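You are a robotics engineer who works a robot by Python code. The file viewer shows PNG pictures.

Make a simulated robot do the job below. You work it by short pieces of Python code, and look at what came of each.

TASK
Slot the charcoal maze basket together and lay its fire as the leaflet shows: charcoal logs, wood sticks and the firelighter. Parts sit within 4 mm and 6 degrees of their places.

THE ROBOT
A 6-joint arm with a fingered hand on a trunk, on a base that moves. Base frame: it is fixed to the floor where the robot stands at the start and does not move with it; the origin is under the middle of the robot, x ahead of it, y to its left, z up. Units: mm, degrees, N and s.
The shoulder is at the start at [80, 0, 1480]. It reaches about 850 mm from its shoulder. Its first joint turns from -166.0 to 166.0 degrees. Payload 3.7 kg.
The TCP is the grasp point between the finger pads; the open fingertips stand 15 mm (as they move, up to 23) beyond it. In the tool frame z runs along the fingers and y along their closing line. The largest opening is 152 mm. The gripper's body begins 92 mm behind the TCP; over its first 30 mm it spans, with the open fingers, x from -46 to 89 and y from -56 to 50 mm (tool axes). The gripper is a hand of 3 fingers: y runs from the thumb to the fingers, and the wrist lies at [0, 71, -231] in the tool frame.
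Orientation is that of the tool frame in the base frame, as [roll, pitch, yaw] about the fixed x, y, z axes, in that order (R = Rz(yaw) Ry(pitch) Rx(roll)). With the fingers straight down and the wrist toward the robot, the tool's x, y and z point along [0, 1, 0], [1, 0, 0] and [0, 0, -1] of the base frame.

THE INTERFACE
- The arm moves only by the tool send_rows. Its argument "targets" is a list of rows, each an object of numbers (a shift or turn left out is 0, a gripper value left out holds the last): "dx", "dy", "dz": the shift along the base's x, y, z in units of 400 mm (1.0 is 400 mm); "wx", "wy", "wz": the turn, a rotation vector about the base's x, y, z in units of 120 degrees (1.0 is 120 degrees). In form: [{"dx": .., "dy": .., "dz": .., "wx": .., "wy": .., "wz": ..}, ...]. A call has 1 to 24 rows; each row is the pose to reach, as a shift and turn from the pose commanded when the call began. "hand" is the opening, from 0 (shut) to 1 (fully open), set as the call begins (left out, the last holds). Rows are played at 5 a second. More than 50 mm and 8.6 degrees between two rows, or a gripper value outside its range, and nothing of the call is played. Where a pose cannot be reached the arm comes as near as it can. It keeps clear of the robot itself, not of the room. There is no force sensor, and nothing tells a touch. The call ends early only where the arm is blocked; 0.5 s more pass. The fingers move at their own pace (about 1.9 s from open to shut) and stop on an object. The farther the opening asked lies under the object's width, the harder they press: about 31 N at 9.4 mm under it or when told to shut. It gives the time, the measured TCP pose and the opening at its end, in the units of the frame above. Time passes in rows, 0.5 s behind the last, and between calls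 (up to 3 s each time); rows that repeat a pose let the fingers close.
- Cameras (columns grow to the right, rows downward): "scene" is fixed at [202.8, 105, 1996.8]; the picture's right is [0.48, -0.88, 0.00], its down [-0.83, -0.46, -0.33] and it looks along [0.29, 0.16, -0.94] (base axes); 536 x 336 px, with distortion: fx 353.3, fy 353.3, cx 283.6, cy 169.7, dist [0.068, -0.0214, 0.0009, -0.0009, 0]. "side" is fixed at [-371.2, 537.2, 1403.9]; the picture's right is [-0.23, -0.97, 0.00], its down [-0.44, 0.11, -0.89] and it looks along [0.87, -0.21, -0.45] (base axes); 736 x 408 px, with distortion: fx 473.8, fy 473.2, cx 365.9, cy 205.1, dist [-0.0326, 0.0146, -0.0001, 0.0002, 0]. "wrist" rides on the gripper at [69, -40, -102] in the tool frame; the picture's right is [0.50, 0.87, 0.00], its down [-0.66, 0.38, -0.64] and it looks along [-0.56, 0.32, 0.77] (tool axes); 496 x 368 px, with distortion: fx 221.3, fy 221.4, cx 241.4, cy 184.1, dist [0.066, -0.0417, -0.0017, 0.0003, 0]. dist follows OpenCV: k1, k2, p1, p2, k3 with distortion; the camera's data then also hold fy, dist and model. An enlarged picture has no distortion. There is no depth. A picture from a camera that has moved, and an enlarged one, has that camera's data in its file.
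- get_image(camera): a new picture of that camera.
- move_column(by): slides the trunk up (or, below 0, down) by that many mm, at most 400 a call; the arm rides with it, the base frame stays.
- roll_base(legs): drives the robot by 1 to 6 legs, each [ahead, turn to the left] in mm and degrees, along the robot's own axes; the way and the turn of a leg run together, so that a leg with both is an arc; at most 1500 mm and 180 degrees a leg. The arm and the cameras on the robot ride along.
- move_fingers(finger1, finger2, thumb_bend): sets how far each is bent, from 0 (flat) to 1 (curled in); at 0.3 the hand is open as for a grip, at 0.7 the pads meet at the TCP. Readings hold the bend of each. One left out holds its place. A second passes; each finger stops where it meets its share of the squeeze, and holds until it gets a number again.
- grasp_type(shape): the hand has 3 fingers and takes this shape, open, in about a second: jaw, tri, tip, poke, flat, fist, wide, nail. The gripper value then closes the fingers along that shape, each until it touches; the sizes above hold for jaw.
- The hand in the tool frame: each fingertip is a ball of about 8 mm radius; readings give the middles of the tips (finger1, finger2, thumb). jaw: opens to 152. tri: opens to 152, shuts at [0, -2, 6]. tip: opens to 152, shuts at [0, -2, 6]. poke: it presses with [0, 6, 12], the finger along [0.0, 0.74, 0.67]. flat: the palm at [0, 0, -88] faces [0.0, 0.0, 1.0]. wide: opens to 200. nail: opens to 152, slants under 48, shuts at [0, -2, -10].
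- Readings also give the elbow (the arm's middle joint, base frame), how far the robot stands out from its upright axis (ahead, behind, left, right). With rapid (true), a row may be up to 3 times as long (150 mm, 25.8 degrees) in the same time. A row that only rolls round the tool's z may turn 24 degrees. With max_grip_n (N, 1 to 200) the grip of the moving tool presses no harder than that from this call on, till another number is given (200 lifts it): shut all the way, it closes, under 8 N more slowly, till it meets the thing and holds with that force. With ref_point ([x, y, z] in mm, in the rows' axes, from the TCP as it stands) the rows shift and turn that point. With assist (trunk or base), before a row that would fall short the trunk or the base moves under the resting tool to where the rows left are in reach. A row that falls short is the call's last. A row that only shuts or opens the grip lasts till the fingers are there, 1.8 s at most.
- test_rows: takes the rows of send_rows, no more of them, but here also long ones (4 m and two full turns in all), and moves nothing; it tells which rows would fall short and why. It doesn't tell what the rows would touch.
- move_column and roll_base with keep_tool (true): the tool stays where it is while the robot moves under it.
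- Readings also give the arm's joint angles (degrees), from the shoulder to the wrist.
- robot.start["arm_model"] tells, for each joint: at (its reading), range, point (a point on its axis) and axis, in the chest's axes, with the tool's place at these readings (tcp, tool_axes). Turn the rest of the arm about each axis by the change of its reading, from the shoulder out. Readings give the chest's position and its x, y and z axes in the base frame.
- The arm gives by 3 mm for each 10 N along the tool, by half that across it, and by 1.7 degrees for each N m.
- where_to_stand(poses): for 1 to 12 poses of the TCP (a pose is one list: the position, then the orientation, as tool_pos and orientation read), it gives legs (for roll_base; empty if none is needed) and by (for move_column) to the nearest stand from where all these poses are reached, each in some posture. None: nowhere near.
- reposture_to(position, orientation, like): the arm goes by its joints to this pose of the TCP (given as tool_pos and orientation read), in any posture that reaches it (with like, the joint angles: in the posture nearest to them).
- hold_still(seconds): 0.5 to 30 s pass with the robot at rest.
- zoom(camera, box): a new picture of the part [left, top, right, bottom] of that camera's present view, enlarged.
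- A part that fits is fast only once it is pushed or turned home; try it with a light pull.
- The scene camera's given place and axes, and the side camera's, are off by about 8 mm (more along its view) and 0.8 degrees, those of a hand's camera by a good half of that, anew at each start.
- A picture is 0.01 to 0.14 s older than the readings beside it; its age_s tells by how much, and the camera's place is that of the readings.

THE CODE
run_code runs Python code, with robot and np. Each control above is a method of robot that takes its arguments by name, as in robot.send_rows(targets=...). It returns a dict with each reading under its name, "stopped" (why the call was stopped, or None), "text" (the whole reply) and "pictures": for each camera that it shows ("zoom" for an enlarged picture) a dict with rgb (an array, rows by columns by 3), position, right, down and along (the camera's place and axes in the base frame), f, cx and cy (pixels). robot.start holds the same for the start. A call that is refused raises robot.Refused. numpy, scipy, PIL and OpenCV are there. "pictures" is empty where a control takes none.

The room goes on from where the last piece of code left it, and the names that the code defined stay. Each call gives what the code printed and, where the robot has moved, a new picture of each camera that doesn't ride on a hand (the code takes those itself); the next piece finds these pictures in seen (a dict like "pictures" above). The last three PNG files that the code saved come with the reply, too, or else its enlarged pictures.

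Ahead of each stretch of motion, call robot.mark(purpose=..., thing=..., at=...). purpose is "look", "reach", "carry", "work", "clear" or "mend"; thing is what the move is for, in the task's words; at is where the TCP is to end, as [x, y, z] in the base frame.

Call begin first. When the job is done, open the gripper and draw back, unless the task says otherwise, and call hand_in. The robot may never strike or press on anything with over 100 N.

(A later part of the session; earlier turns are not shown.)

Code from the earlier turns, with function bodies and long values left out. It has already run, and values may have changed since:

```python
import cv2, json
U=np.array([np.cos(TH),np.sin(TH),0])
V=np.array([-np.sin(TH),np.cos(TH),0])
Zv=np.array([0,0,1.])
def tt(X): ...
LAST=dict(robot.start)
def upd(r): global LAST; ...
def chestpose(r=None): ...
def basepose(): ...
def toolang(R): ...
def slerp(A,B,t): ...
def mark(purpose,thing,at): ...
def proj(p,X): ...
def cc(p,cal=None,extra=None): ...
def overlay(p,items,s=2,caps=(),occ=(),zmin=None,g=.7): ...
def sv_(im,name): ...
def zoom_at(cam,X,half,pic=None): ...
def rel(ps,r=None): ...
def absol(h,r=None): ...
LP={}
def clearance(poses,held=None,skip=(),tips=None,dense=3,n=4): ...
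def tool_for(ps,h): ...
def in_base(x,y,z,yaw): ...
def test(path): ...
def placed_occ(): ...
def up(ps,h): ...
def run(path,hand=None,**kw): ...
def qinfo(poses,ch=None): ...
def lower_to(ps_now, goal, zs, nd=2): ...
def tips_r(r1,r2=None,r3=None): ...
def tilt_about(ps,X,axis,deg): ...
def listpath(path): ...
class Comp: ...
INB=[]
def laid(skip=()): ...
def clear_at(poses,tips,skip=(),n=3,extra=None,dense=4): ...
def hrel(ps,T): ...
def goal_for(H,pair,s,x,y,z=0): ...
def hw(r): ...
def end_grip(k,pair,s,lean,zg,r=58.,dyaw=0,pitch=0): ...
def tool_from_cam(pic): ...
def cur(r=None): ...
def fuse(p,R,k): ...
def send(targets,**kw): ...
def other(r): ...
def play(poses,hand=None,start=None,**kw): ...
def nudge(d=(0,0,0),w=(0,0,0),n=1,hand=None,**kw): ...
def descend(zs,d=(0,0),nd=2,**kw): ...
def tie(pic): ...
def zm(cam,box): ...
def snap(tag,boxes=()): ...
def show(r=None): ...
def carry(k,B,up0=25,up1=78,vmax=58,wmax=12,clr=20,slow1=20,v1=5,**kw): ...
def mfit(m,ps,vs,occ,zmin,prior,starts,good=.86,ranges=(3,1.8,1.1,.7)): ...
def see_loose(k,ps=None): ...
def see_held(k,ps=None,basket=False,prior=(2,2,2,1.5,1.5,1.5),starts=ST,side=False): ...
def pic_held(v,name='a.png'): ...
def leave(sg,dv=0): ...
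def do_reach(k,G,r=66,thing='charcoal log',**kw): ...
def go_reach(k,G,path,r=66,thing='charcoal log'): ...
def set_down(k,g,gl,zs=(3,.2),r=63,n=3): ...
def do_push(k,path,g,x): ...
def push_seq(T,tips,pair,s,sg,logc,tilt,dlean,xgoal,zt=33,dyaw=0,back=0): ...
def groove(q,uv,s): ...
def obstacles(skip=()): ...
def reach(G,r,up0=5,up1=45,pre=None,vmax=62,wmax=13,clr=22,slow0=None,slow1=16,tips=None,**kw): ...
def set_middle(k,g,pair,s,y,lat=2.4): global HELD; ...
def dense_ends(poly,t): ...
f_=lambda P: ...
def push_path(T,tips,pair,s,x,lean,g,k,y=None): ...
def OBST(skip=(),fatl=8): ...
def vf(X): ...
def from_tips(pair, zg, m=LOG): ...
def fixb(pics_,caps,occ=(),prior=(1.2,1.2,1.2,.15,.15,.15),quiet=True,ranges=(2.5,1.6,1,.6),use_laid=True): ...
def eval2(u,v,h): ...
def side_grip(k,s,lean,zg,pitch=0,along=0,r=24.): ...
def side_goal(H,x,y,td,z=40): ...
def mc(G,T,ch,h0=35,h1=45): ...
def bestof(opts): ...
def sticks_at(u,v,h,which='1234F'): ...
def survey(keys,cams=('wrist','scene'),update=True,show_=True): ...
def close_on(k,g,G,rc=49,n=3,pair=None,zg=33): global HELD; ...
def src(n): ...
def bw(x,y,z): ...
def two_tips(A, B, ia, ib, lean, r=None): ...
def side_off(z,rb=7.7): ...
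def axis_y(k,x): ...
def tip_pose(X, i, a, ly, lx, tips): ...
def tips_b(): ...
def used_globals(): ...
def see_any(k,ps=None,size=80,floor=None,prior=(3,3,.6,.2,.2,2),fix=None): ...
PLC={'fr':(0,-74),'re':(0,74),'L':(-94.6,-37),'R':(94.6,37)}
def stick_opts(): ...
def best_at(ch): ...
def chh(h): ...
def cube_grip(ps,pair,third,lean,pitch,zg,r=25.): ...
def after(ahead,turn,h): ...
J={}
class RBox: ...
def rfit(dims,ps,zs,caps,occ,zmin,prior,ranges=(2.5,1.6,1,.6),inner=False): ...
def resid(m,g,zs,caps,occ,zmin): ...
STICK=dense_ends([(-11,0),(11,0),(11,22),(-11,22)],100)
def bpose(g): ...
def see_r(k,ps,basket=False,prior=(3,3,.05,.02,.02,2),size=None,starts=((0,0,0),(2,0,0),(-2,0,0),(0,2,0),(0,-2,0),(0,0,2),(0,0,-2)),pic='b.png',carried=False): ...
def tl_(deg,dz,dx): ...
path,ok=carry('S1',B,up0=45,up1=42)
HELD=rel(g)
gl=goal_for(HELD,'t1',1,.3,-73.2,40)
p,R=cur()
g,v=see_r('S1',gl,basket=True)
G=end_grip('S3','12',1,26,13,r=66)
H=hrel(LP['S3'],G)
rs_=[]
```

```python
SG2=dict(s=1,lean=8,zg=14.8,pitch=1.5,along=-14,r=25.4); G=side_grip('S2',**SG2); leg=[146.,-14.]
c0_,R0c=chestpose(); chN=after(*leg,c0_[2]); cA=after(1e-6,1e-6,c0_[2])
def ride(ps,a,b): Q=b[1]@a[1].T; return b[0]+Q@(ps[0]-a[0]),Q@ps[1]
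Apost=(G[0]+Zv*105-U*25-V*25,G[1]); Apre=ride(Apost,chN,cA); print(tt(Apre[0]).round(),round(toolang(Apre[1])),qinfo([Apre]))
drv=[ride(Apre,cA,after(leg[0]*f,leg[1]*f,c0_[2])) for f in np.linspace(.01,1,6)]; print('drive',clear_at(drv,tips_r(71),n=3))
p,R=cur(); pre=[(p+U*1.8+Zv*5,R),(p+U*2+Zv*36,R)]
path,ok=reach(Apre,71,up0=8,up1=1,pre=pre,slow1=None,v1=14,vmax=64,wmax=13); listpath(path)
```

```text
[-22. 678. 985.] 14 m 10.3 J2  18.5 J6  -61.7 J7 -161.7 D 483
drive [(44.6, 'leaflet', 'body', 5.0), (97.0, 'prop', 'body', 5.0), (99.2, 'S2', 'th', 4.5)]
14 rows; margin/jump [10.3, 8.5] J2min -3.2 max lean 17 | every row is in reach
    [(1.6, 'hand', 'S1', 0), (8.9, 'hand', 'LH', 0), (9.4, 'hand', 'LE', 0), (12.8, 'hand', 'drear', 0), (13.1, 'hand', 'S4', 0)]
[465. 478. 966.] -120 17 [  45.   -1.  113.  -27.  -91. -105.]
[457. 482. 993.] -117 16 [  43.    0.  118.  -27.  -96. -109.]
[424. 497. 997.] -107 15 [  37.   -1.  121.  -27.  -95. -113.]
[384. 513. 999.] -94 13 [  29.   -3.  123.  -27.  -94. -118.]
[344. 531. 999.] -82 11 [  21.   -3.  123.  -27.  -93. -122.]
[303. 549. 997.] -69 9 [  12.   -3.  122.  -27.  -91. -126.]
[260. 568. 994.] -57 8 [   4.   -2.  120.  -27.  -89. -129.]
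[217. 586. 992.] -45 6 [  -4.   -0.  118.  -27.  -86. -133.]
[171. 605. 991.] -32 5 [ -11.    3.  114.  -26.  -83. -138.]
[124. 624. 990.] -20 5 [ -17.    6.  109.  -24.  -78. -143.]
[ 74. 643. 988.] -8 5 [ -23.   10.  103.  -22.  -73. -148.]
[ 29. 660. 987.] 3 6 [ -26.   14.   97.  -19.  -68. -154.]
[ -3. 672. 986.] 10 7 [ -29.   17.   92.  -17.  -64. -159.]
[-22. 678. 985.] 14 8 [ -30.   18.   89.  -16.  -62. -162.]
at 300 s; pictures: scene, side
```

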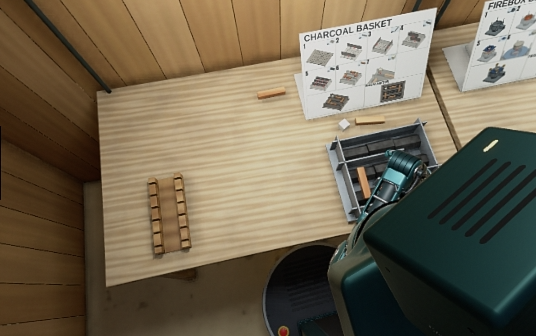

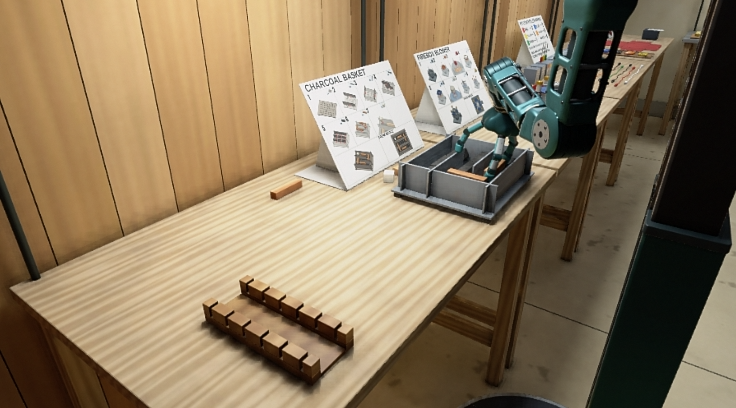

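```python
mark('reach','wood stick',G[0]); run([pre[0]]+path); show()
s_=survey(['LI','LC','LB','LD','LA','LF','LE','LG','LH'],cams=('scene',),update=False,show_=True)
```

```text
t 303.6 tcp [-21.3 676.3 984.7] (read-est [ 0.3 -2.3 -1.2] ) a 14.5 lean [-0.6, 8.2] w 126.7 r [71.7 71.6 71.3] q [-30.4, 17.7, 0.0, 89.4, -15.7, -61.5, -161.7]
scene fix [-0.1  0.3 -0.1] score 0.82 3439
LI  scene (-88.9,72.7) yaw -0.4 [0.98/186]  both (-88.9,72.7) yaw -0.4 [0.98/186]
LC  scene (0.6,75.7) yaw 0.3 [0.88/392]  both (0.6,75.7) yaw 0.3 [0.88/392]
LB  scene (87.7,72.2) yaw 0.4 [0.83/276]  both (87.7,72.2) yaw 0.4 [0.83/276]
LD  scene (-88.9,-0.8) yaw -0.8 [0.84/416]  both (-88.9,-0.8) yaw -0.8 [0.84/416]
LA  scene (1.5,1.3) yaw 0.4 [0.74/897]  both (1.5,1.3) yaw 0.4 [0.74/897]
LF  scene (88.5,0.5) yaw 0.7 [0.78/540]  both (88.5,0.5) yaw 0.7 [0.78/540]
LE  scene (-88.9,-73.6) yaw 0.5 [0.70/184]  both (-88.9,-73.6) yaw 0.5 [0.70/184]
LG  scene (1.8,-76.0) yaw -1.7 [0.36/314]  both (1.8,-76.0) yaw -1.7 [0.36/314]
LH  scene (89.5,-73.2) yaw -1.7 [0.33/326]  both (89.5,-73.2) yaw -1.7 [0.33/326]
at 304 s; pictures: scene, side, b.png
```

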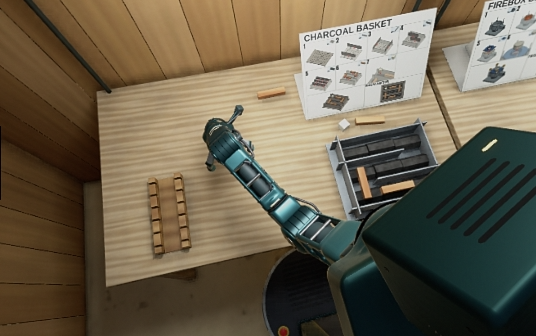

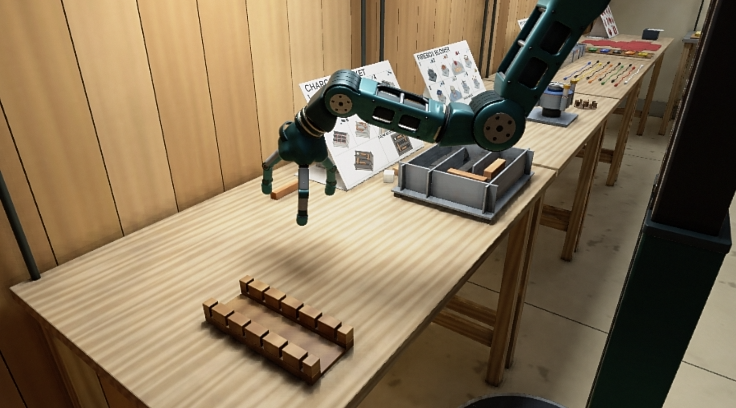

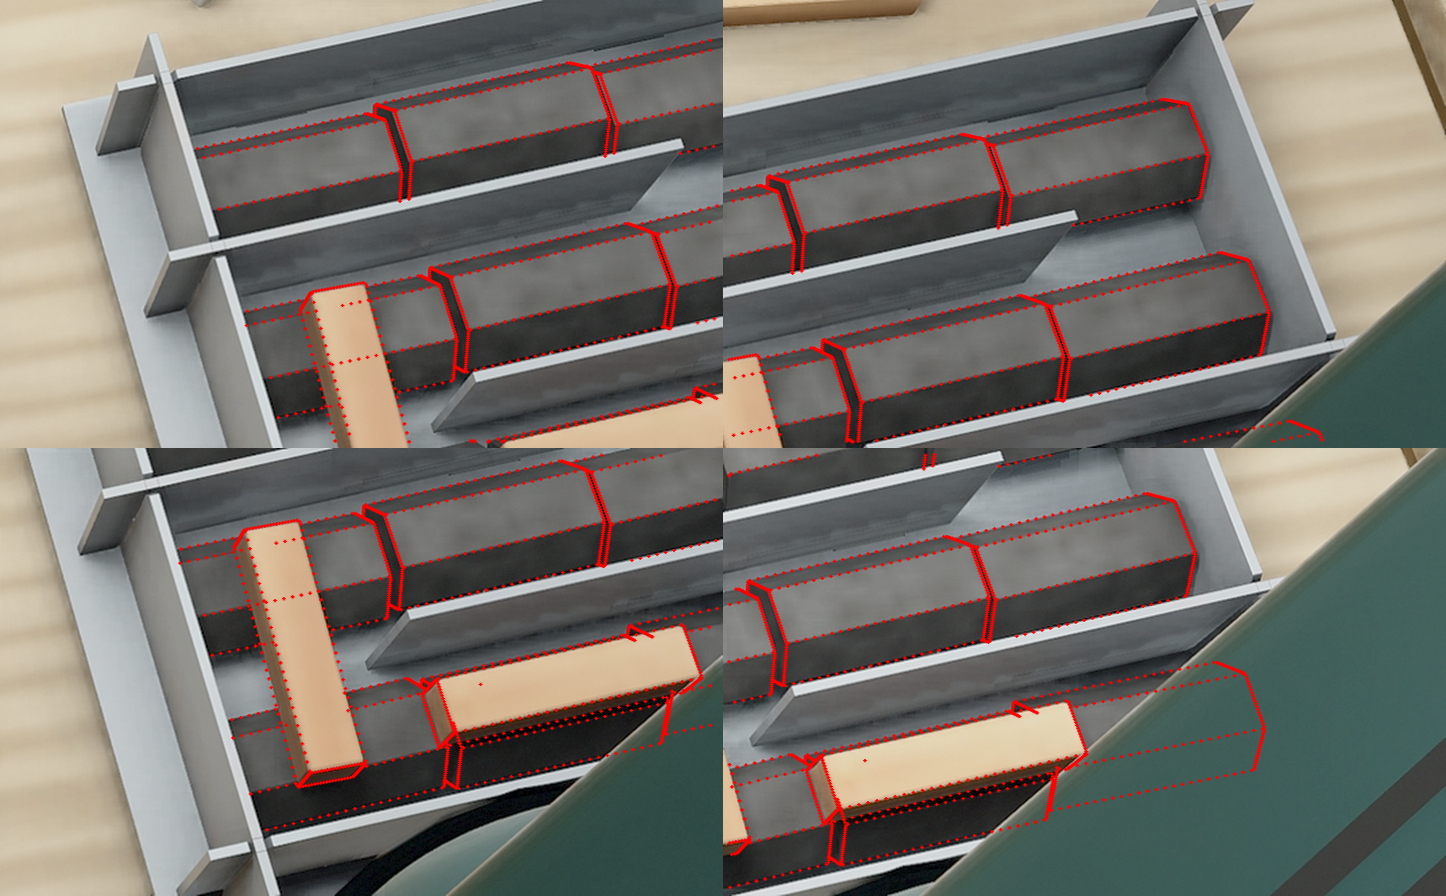

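```python
LP['LB']=in_base(87.9,72.3,0,90.2)
other(robot.roll_base(legs=[leg])); show(); print(basepose(),tt(cur()[0]-Apost[0]).round(1))
g,v=see_r('S2',LP['S2'],prior=(5,5,.5,.1,.1,2),size=60,starts=[(x,y,0) for x in(0,3,-3) for y in(0,3,-3)])
sv_(overlay(v['full'],[(STICK,g)],caps=v['caps']),'a.png'); print(tt(g[0]-LP['S2'][0]).round(1))
```

```text
t 305.4 tcp [127.9 862.5 982. ] (read-est [0. 0. 0.] ) a 0.5 lean [1.4, 8.0] w 126.7 r [71.7 71.6 71.3] q [-30.4, 17.9, 0.0, 89.1, -15.9, -61.6, -161.6]
(np.float64(226.88361187147905), np.float64(303.7599655388314), np.float64(77.3936634611673)) [ 1.9 -1.2 -3.5]
S2 resid 0.062 score 1.00 103 at [166.4 896.3 860.1] ang 0.3  0.3 pitch -0.0 roll 0.0 tips [[68.3, 23.5, 112.0], [68.5, -100.4, 107.4], [-37.7, -39.8, 125.7]]
[ 1.4  0.4 -0.5]
at 305 s; pictures: scene, side, b.png, a.png
```

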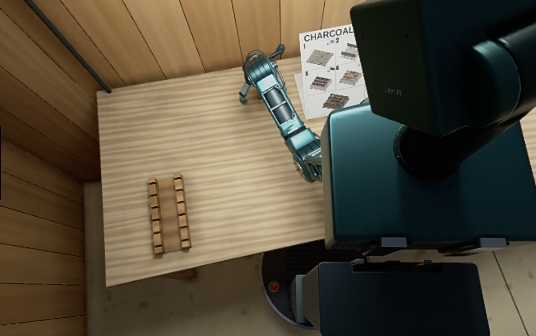

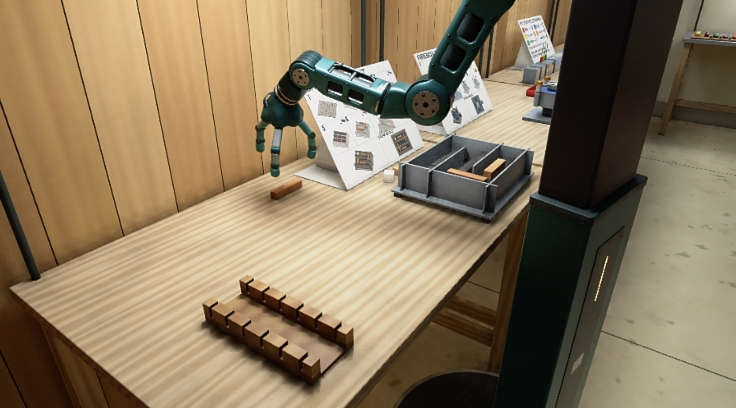

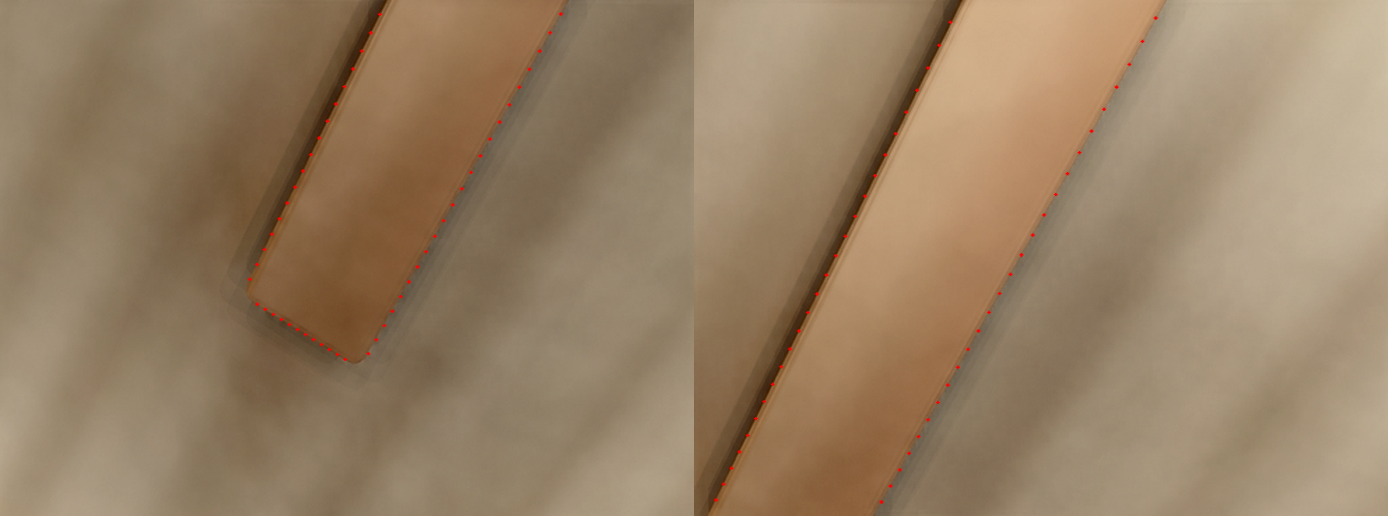

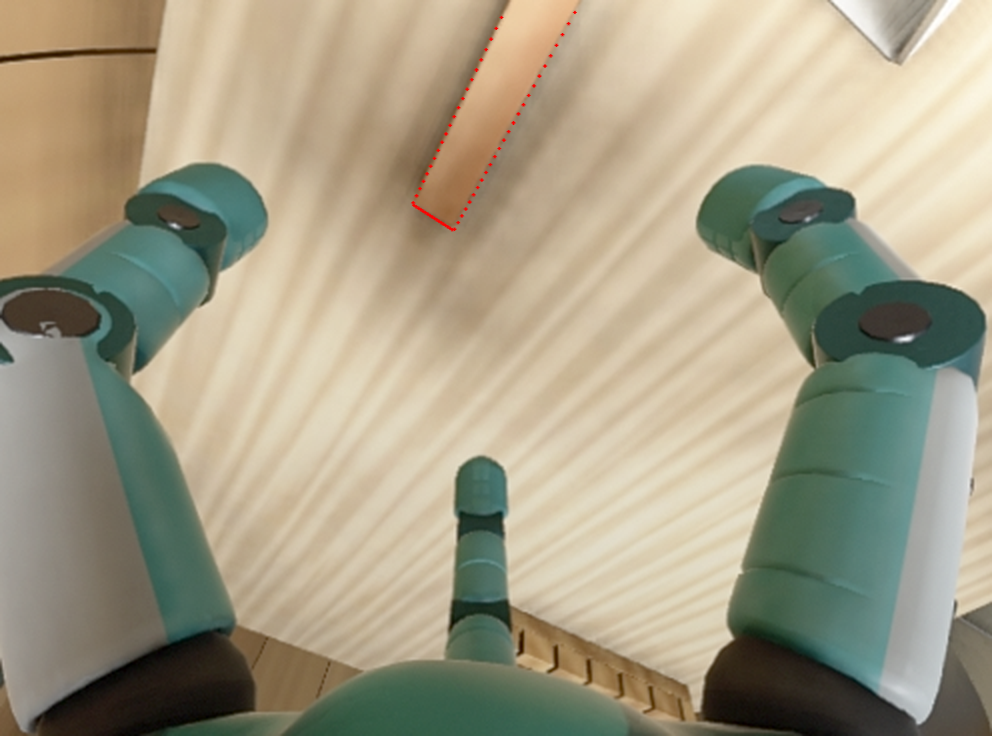

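```python
LP['S2']=(g[0]+Zv*.4,g[1]); G=side_grip('S2',**SG2); G0=(G[0]+G[1][:,1]*2,G[1]); p,R=cur(); d=G0[0]-p; hz=d*np.array([1,1,0])
path=[(p+hz*a_+Zv*d[2]*b_,slerp(R,G0[1],min(1,a_))) for a_,b_ in((.15,.08),(.45,.25),(.8,.46),(1,.66),(1,.82),(1,.94),(1,1))]
print(test(path),clearance(path,tips=tips_r(35),n=4),clearance(path[:4],tips=tips_r(71),n=2))
print([(LP['S2'][1].T@(G0[0]+G0[1]@np.array(t)-LP['S2'][0])).round(1) for t in tips_r(35)])
run(path,hand=hw(35)); show()
g,v=see_r('S2',LP['S2'],prior=(3,3,1,.3,.3,1.5)); sv_(overlay(v['full'],[(STICK,g)],caps=v['caps']),'a.png')
```

```text
every row is in reach [(1.7, 'hand', 'table', 6), (6.4, 'hand', 'S2', 6), (17.3, 'hand', 'leaflet', 3), (57.3, 'hand', 'leaflet2', 6)] [(17.3, 'hand', 'leaflet', 3), (31.3, 'hand', 'S2', 3)]
[array([25.6, 16.4, 12. ]), array([ 25.6, -44.2,  10.4]), array([-26.4, -14.1,  18.5])]
t 307.3 tcp [151.9 886.6 880.6] (read-est [-0.6 -0.7  0.8] ) a 0.4 lean [1.4, 8.0] w 50.7 r [26.1 27.  31.7] q [-26.1, 22.3, 0.0, 59.9, -18.3, -36.6, -157.5]
S2 resid 0.069 score 0.98 122 at [166.2 896.2 859.5] ang 0.1  0.1 pitch -0.2 roll 0.0 tips [[21.9, 8.8, 15.6], [22.9, -37.3, 13.8], [-22.2, -14.4, 19.7]]
at 307 s; pictures: scene, side, b.png, a.png
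```

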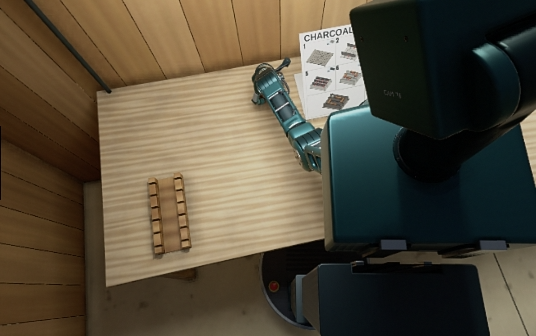

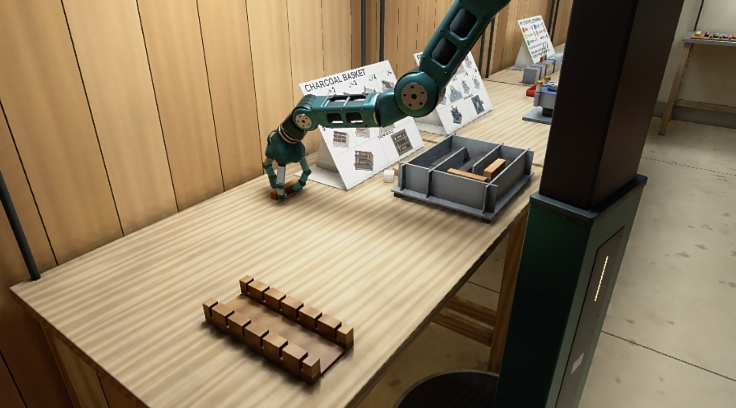

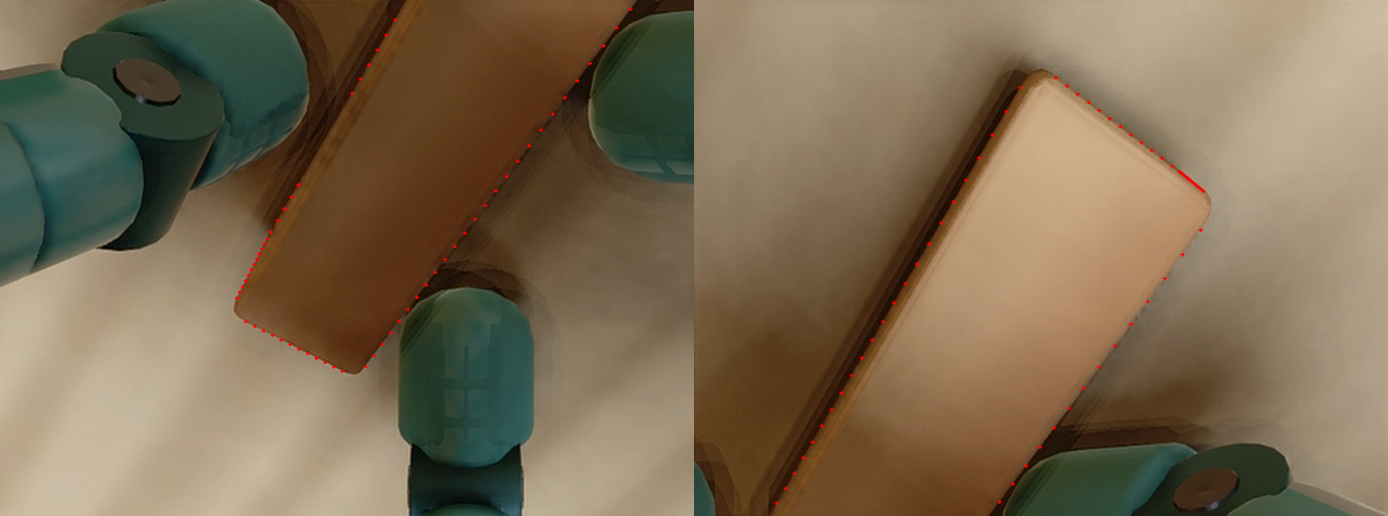

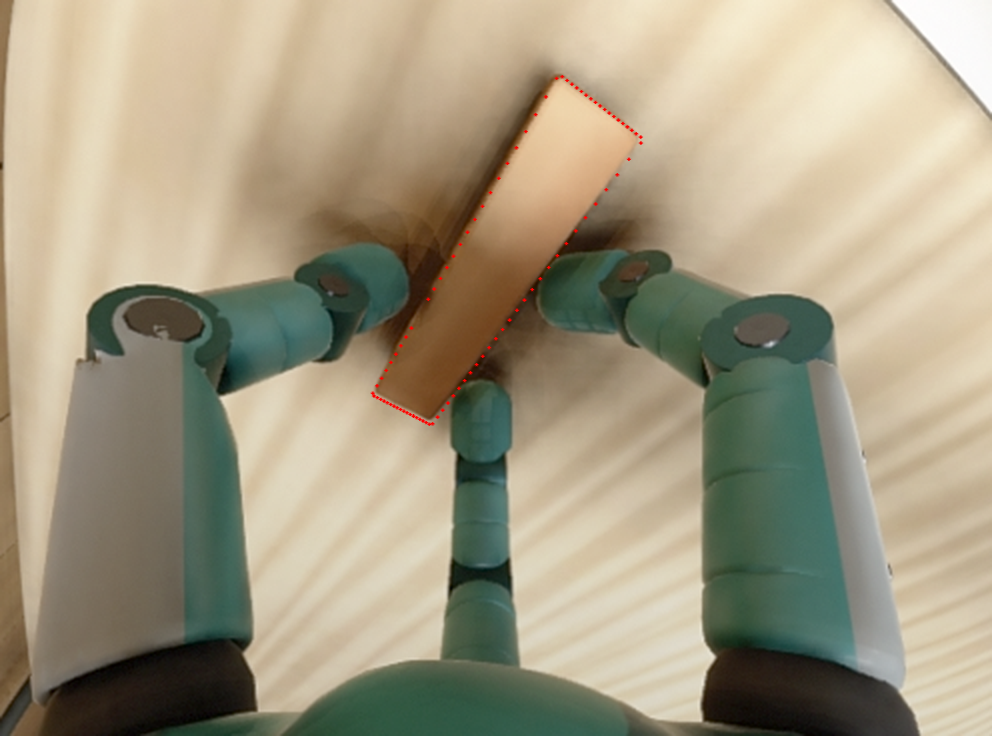

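```python
print(LAST['text'][:330]); print(LAST.get('stopped'))
q=zoom_at('side',LP['S2'][0]+Zv*30,40); sv_(cv2.resize(q['rgb'],None,fx=1.6,fy=1.6),'a.png')
```

```text
time: 307.3
tool_pos: [761.7, 477.0, 881.4]
orientation: [-172.0, -1.5, -47.8]
width: 50.7
shape: jaw
bend: [0.61, 0.61, 0.56]
fingertips: [[22.8, 12.8, 4.2], [-23.3, 13.6, 4.5], [-0.1, -31.7, 5.6]]
joint angles: [-26.1, 22.3, 0.0, 59.9, -18.3, -36.6, -157.5]
elbow: [535.0, 201.2, 1170.4]
joints allow a turn about the tool's z o
None
at 307 s; pictures: a.png
```

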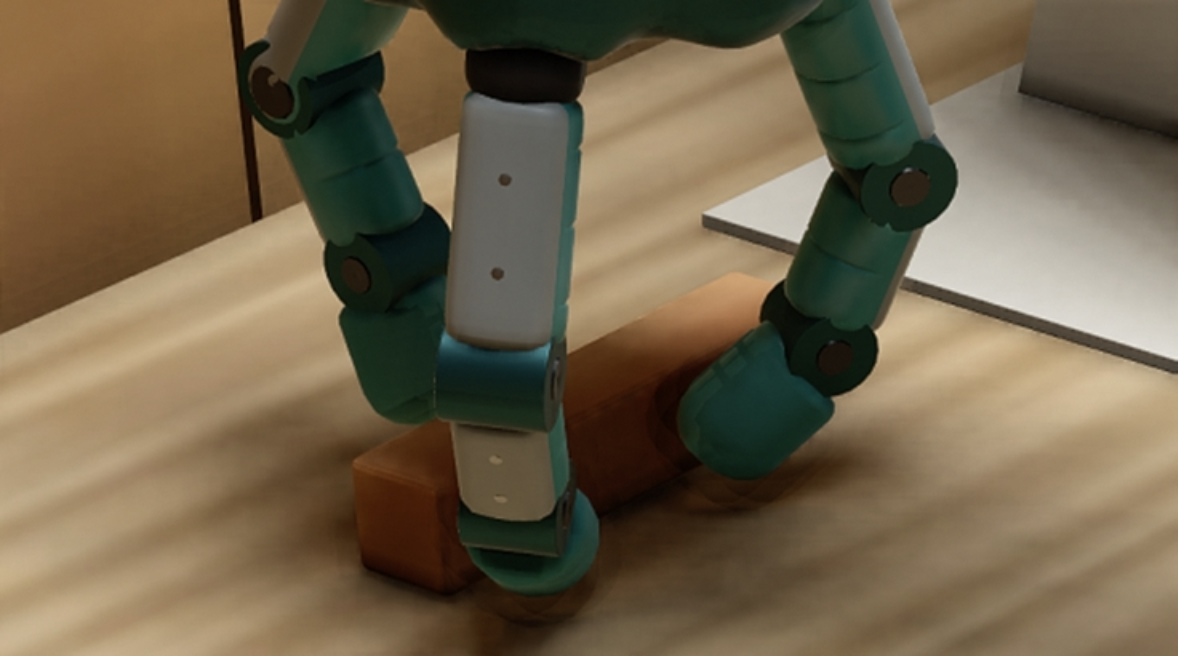

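```python
q=cc(zoom_at('side',LP['S2'][0]+Zv*14-U*10,30)); im=cv2.resize(q['rgb'],None,fx=1.8,fy=1.8,interpolation=cv2.INTER_CUBIC); im=(255*(im/255.)**.7).astype(np.uint8).copy()
im=overlay(q,[(STICK,g)],s=1.8,g=.7).copy(); p,R=cur()
for t in LAST['fingertips']:
    X=p+R@np.array(t); k_=q['f']/((X-q['position'])@q['along'])*1.8; a_=proj(q,X[None])[0]*1.8; b_=proj(q,np.array([[X[0],X[1],g[0][2]]]))[0]*1.8
    cv2.circle(im,tuple(int(x) for x in a_),int(8*k_),(255,255,0),1); cv2.circle(im,tuple(int(x) for x in b_),3,(0,255,255),-1)
sv_(im,'a.png')
```

```text
at 307 s; pictures: a.png
```

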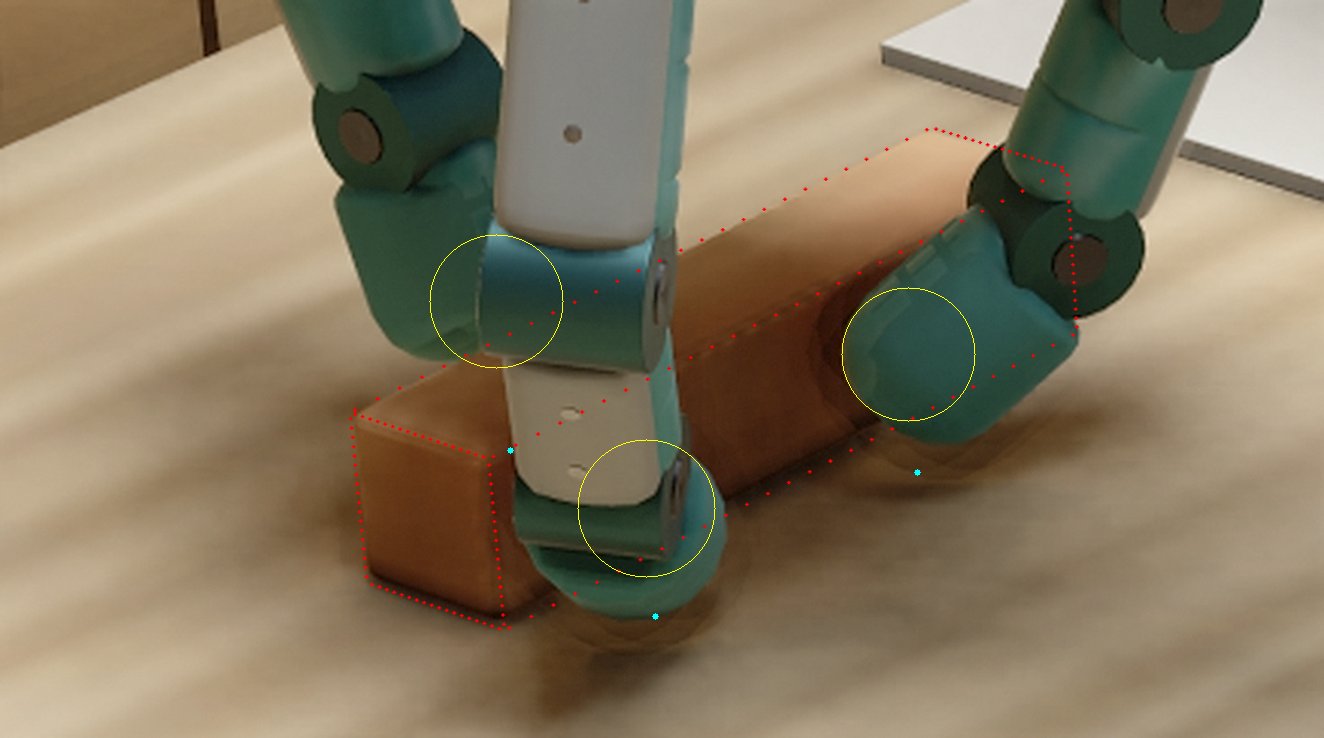

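```python
def bend(r): return float(.3+(84-r)/190)
LP['S2']=g; p,R=cur(); fm=p+R@(np.array(LAST['fingertips'][0])+np.array(LAST['fingertips'][1]))/2
T=tilt_about((p,R),fm,U,-3.2); T=(T[0]+V*2.2+Zv*.2,T[1]); print([(g[1].T@(T[0]+T[1]@np.array(t)-g[0])).round(1) for t in tips_r(25.4)],test([T]))
play([((p+T[0])/2,slerp(R,T[1],.5)),T]); show()
upd(robot.move_fingers(finger1=bend(18.5),finger2=bend(18.5),thumb_bend=bend(21.5))); show(); print(LAST['bend'],LAST['fingertips'])
g,v=see_r('S2',g,prior=(3,3,1.2,1,4,2)); HELD=rel(g)
```

```text
[array([19.4,  8. , 13.9]), array([ 19.7, -35.9,  12.6]), array([-18.4, -14.3,  16.4])] every row is in reach
t 308.0 tcp [151.8 888.8 879.9] (read-est [-1.5  0.   0.2] ) a 0.5 lean [1.5, 4.8] w 53.8 r [34.4 34.8 35.3] q [-25.6, 25.3, 0.0, 56.0, -16.1, -38.5, -159.4]
t 309.4 tcp [151.8 888.8 879.9] (read-est [-1.5 -0.6  0.6] ) a 0.5 lean [1.5, 4.8] w 22.1 r [17.9 17.1 24.7] q [-25.6, 25.2, 0.0, 56.2, -16.1, -38.5, -159.4]
[0.65, 0.65, 0.62] [[15.4, 9.2, 4.8], [-14.7, 8.8, 5.9], [-1.0, -24.7, 6.4]]
S2 resid 0.060 score 0.98 62 at [165.8 898.  858.6] ang 0.9  0.9 pitch -0.6 roll 0.5 tips [[18.1, 1.2, 16.0], [17.4, -28.8, 13.8], [-15.9, -15.0, 16.9]]
at 309 s; pictures: scene, side, b.png
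```

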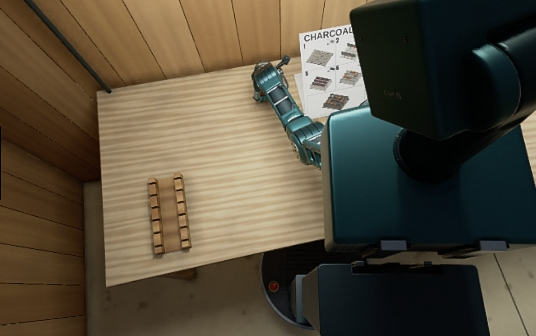

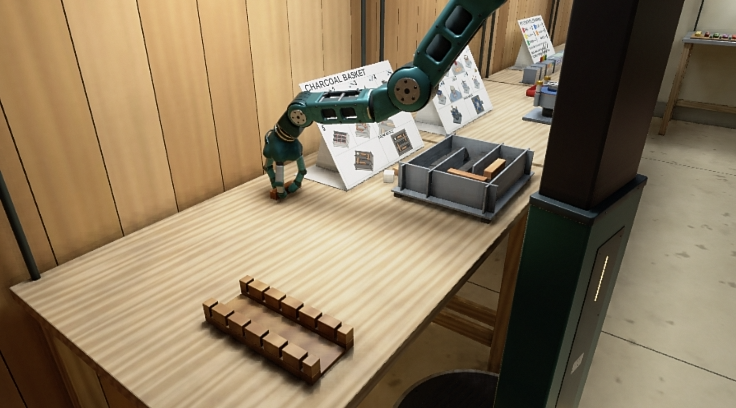

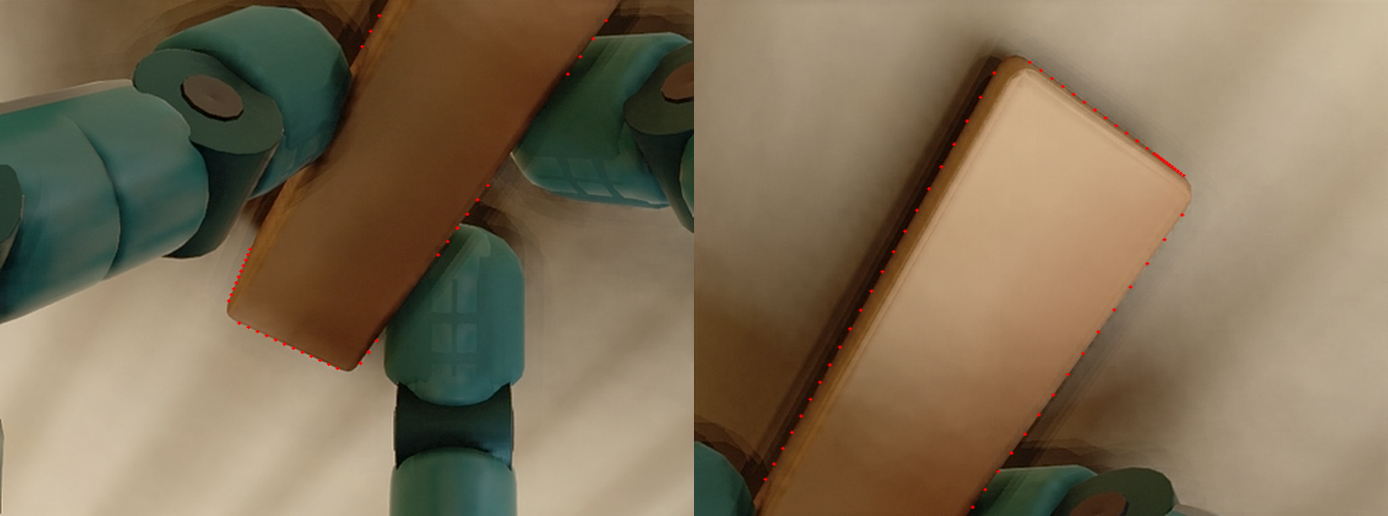

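```python
gl=side_goal(HELD,*PLC['R'],0); T=tool_for(gl,HELD); B=up(T,13); tp=LAST['fingertips']
print(clear_at([T],tp,skip=['S2'],n=4),qinfo([T,up(T,45)]))
path,ok=carry('S2',B,up0=18,up1=36,clr=24); listpath(path)
```

```text
[(5.1, 'LB', 'f2', 0.0), (6.7, 'right', 'th', 0.0), (7.9, 'drear', 'f1', 0.0), (10.9, 'LF', 'f1', 0.0)] m 30.5 J2   0.3 J6  -80.7 J7 -136.2 D 430
14 rows; margin/jump [11.8, 15.5] J2min -2.3 max lean 6 | every row is in reach
    [(3.4, 'part', 'table', 0), (9.2, 'hand', 'drear', 13), (9.4, 'hand', 'table', 0), (12.3, 'hand', 'right', 13), (13.0, 'part', 'LB', 13), (13.0, 'part', 'LF', 13)]
    tilt 1
[150. 885. 897.] 0 5 [ -26.   24.   62.  -15.  -43. -160.]
[142. 858. 916.] -4 5 [ -29.   19.   74.  -20.  -53. -154.]
[146. 816. 944.] -12 6 [ -32.   13.   89.  -26.  -65. -146.]
[177. 778. 968.] -22 6 [ -31.    7.  102.  -30.  -74. -141.]
[224. 751. 981.] -30 5 [ -26.    2.  111.  -31.  -80. -141.]
[275. 729. 987.] -39 5 [ -18.   -0.  115.  -31.  -82. -141.]
[326. 708. 993.] -47 5 [ -10.   -2.  118.  -31.  -84. -142.]
[ 376.  685. 1001.] -57 5 [  -1.   -2.  121.  -31.  -85. -143.]
[ 425.  659. 1008.] -66 5 [   9.   -2.  122.  -31.  -86. -144.]
[ 473.  630. 1009.] -74 5 [  18.   -1.  121.  -30.  -86. -145.]
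[ 518.  601. 1001.] -83 5 [  28.    1.  117.  -30.  -84. -144.]
[549. 577. 988.] -90 6 [  34.    2.  113.  -31.  -81. -142.]
[552. 575. 968.] -90 6 [  34.    1.  109.  -32.  -77. -139.]
[552. 575. 954.] -90 6 [  34.    1.  107.  -32.  -75. -138.]
at 309 s; pictures: scene, side
```

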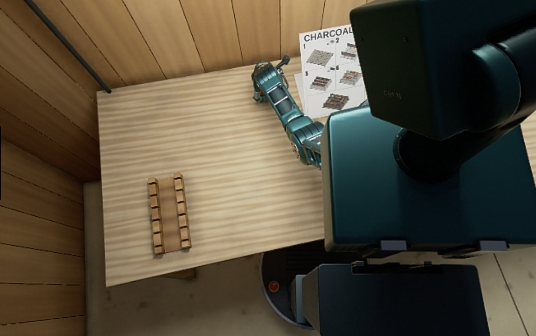

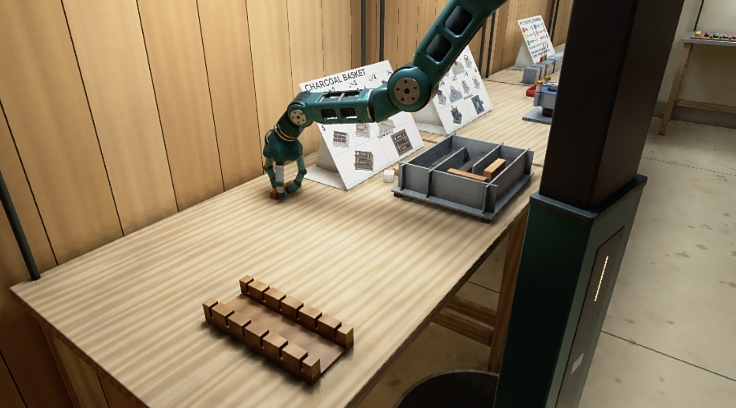

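```python
print([c for c in clearance(path,(STICK,HELD),['S2'],tp,n=20) if c[2] in('leaflet','back','left')])
mark('carry','wood stick',T[0]); run(path); show()
g,v=see_r('S2',absol(HELD),basket=True,prior=(2,2,2,2,3,2),carried=True); sv_(overlay(v['full'],laid()+[(STICK,g)],caps=v['caps'],occ=placed_occ()),'a.png')
```

```text
[(17.9, 'hand', 'back', 13), (21.5, 'part', 'back', 12), (22.3, 'hand', 'leaflet', 1), (30.9, 'part', 'leaflet', 3), (31.8, 'part', 'left', 6)]
t 312.6 tcp [551.4 574.9 954.9] (read-est [-0.4  0.1  1.3] ) a -90.5 lean [5.1, -2.1] w 21.8 r [17.9 17.1 24.7] q [34.1, 0.6, 0.0, 107.5, -31.6, -75.4, -138.1]
  camera fix [-0.3  1.2  0.5] 0.15 deg score 0.90 526
S2 resid 0.046 score 1.00 97 foot [93.5 38.6 54.5] mid [93.7 38.9 65.5] yaw -0.3 pitch -1.2 roll 0.8 tips [[18.1, 1.8, 15.7], [17.5, -28.3, 14.2], [-15.8, -14.5, 17.3]]
at 313 s; pictures: scene, side, b.png, a.png
```

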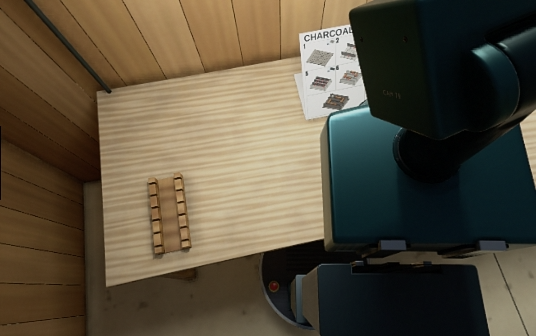

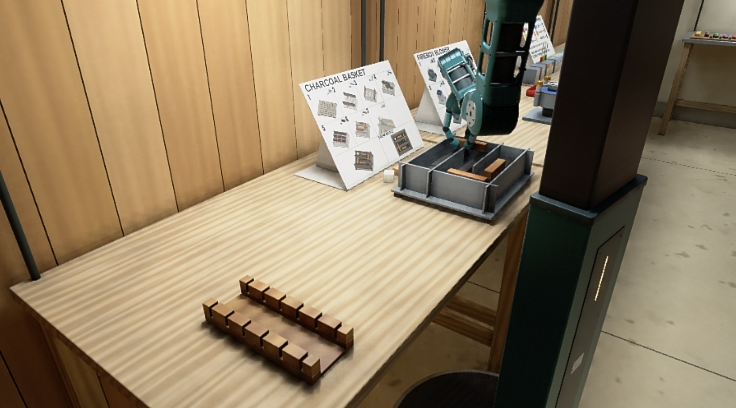

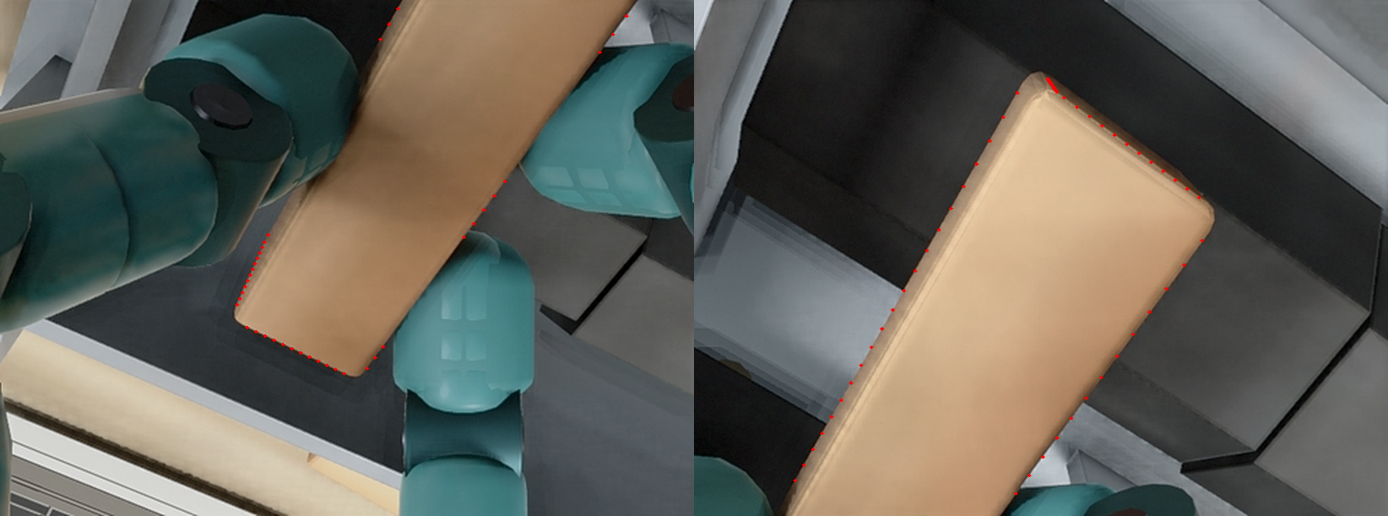

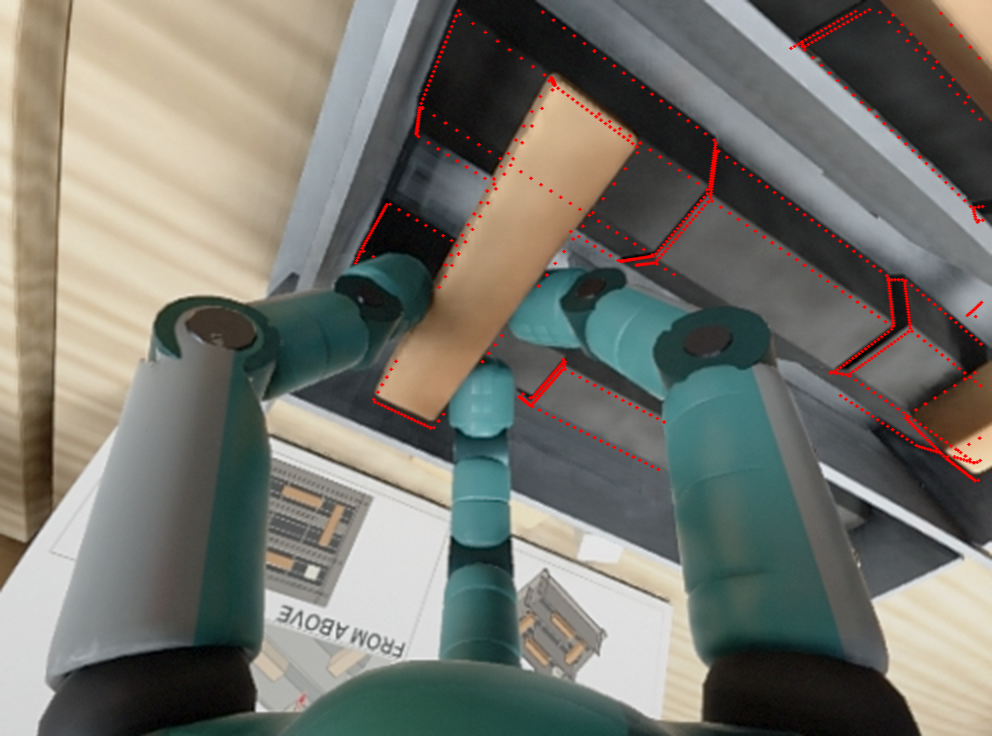

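```python
HELD=rel(g); gl=side_goal(HELD,*PLC['R'],0); T=tool_for(gl,HELD)
print(clear_at([T],tips_r(27,27,30),skip=['S2'],n=4),tt(T[0]-cur()[0]).round(1))
lower_to(g,gl,[9,3.5,1,.2],nd=2); show()
g,v=see_r('S2',absol(HELD),basket=True,prior=(2,2,2,2,3,2),carried=True)
```

```text
[(3.9, 'right', 'th', 0.0), (4.7, 'LB', 'f2', 0.0), (5.7, 'LF', 'f1', 0.0), (8.7, 'back', 'f2', 0.0)] [  0.7  -2.1 -14.3]
t 313.9 tcp [551.6 574.  941.6] (read-est [ 0.9 -2.   1.5] ) a -90.2 lean [5.8, -0.8] w 21.8 r [17.9 17.1 24.7] q [34.6, -1.1, 0.0, 105.9, -32.0, -71.1, -136.1]
  camera fix [-0.4 -0.9 -0.4] 0.27 deg score 0.89 517
S2 resid 0.093 score 0.99 92 foot [94.2 36.  39.4] mid [94.1 36.  50.4] yaw -0.4 pitch 0.2 roll -0.8 tips [[17.9, 2.1, 16.5], [17.4, -28.0, 14.8], [-16.0, -14.3, 17.6]]
at 314 s; pictures: scene, side, b.png
```

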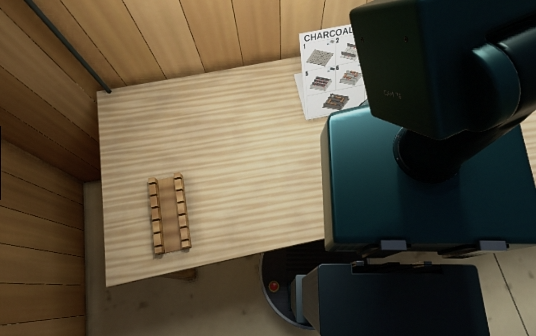

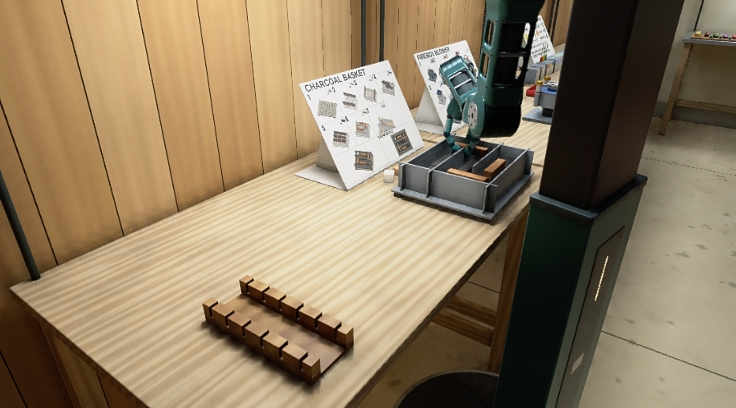

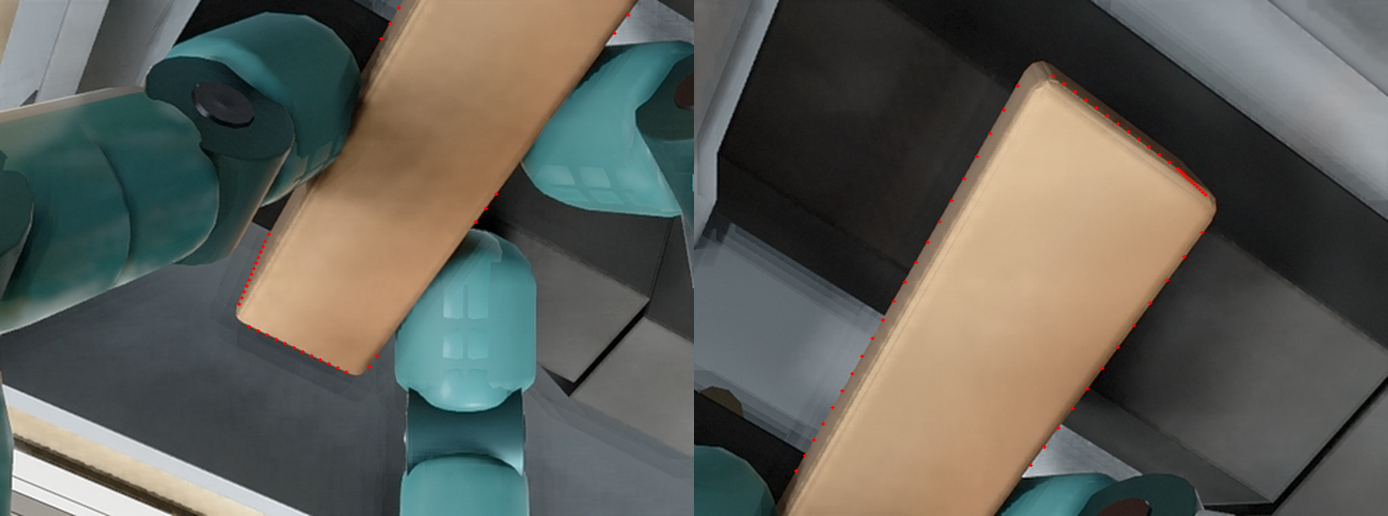

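```python
upd(robot.move_fingers(finger1=bend(29),finger2=bend(29),thumb_bend=bend(30))); show()
INB.append('S2'); LP['S2']=gl
g,v=see_r('S2',(g[0]+Zv*.6,gl[1]),basket=True,prior=(3,3,.3,.1,.1,2)); LP['S2']=g
```

```text
t 314.9 tcp [551.  573.  941.2] (read-est [ 1.7 -1.   1.7] ) a -90.5 lean [6.0, -0.9] w 36.7 r [31.1 31.6 27.9] q [34.7, -1.1, 0.0, 105.9, -32.0, -71.1, -136.1]
  camera fix [ 0.2  0.  -0.1] 0.04 deg score 0.84 542
S2 resid 0.070 score 1.00 118 foot [94.7 36.  39.5] mid [94.7 36.  50.5] yaw -0.7 pitch -0.0 roll 0.0 tips [[25.3, 13.4, 14.0], [25.3, -40.4, 13.5], [-18.6, -14.6, 17.6]]
at 315 s; pictures: scene, side, b.png
```

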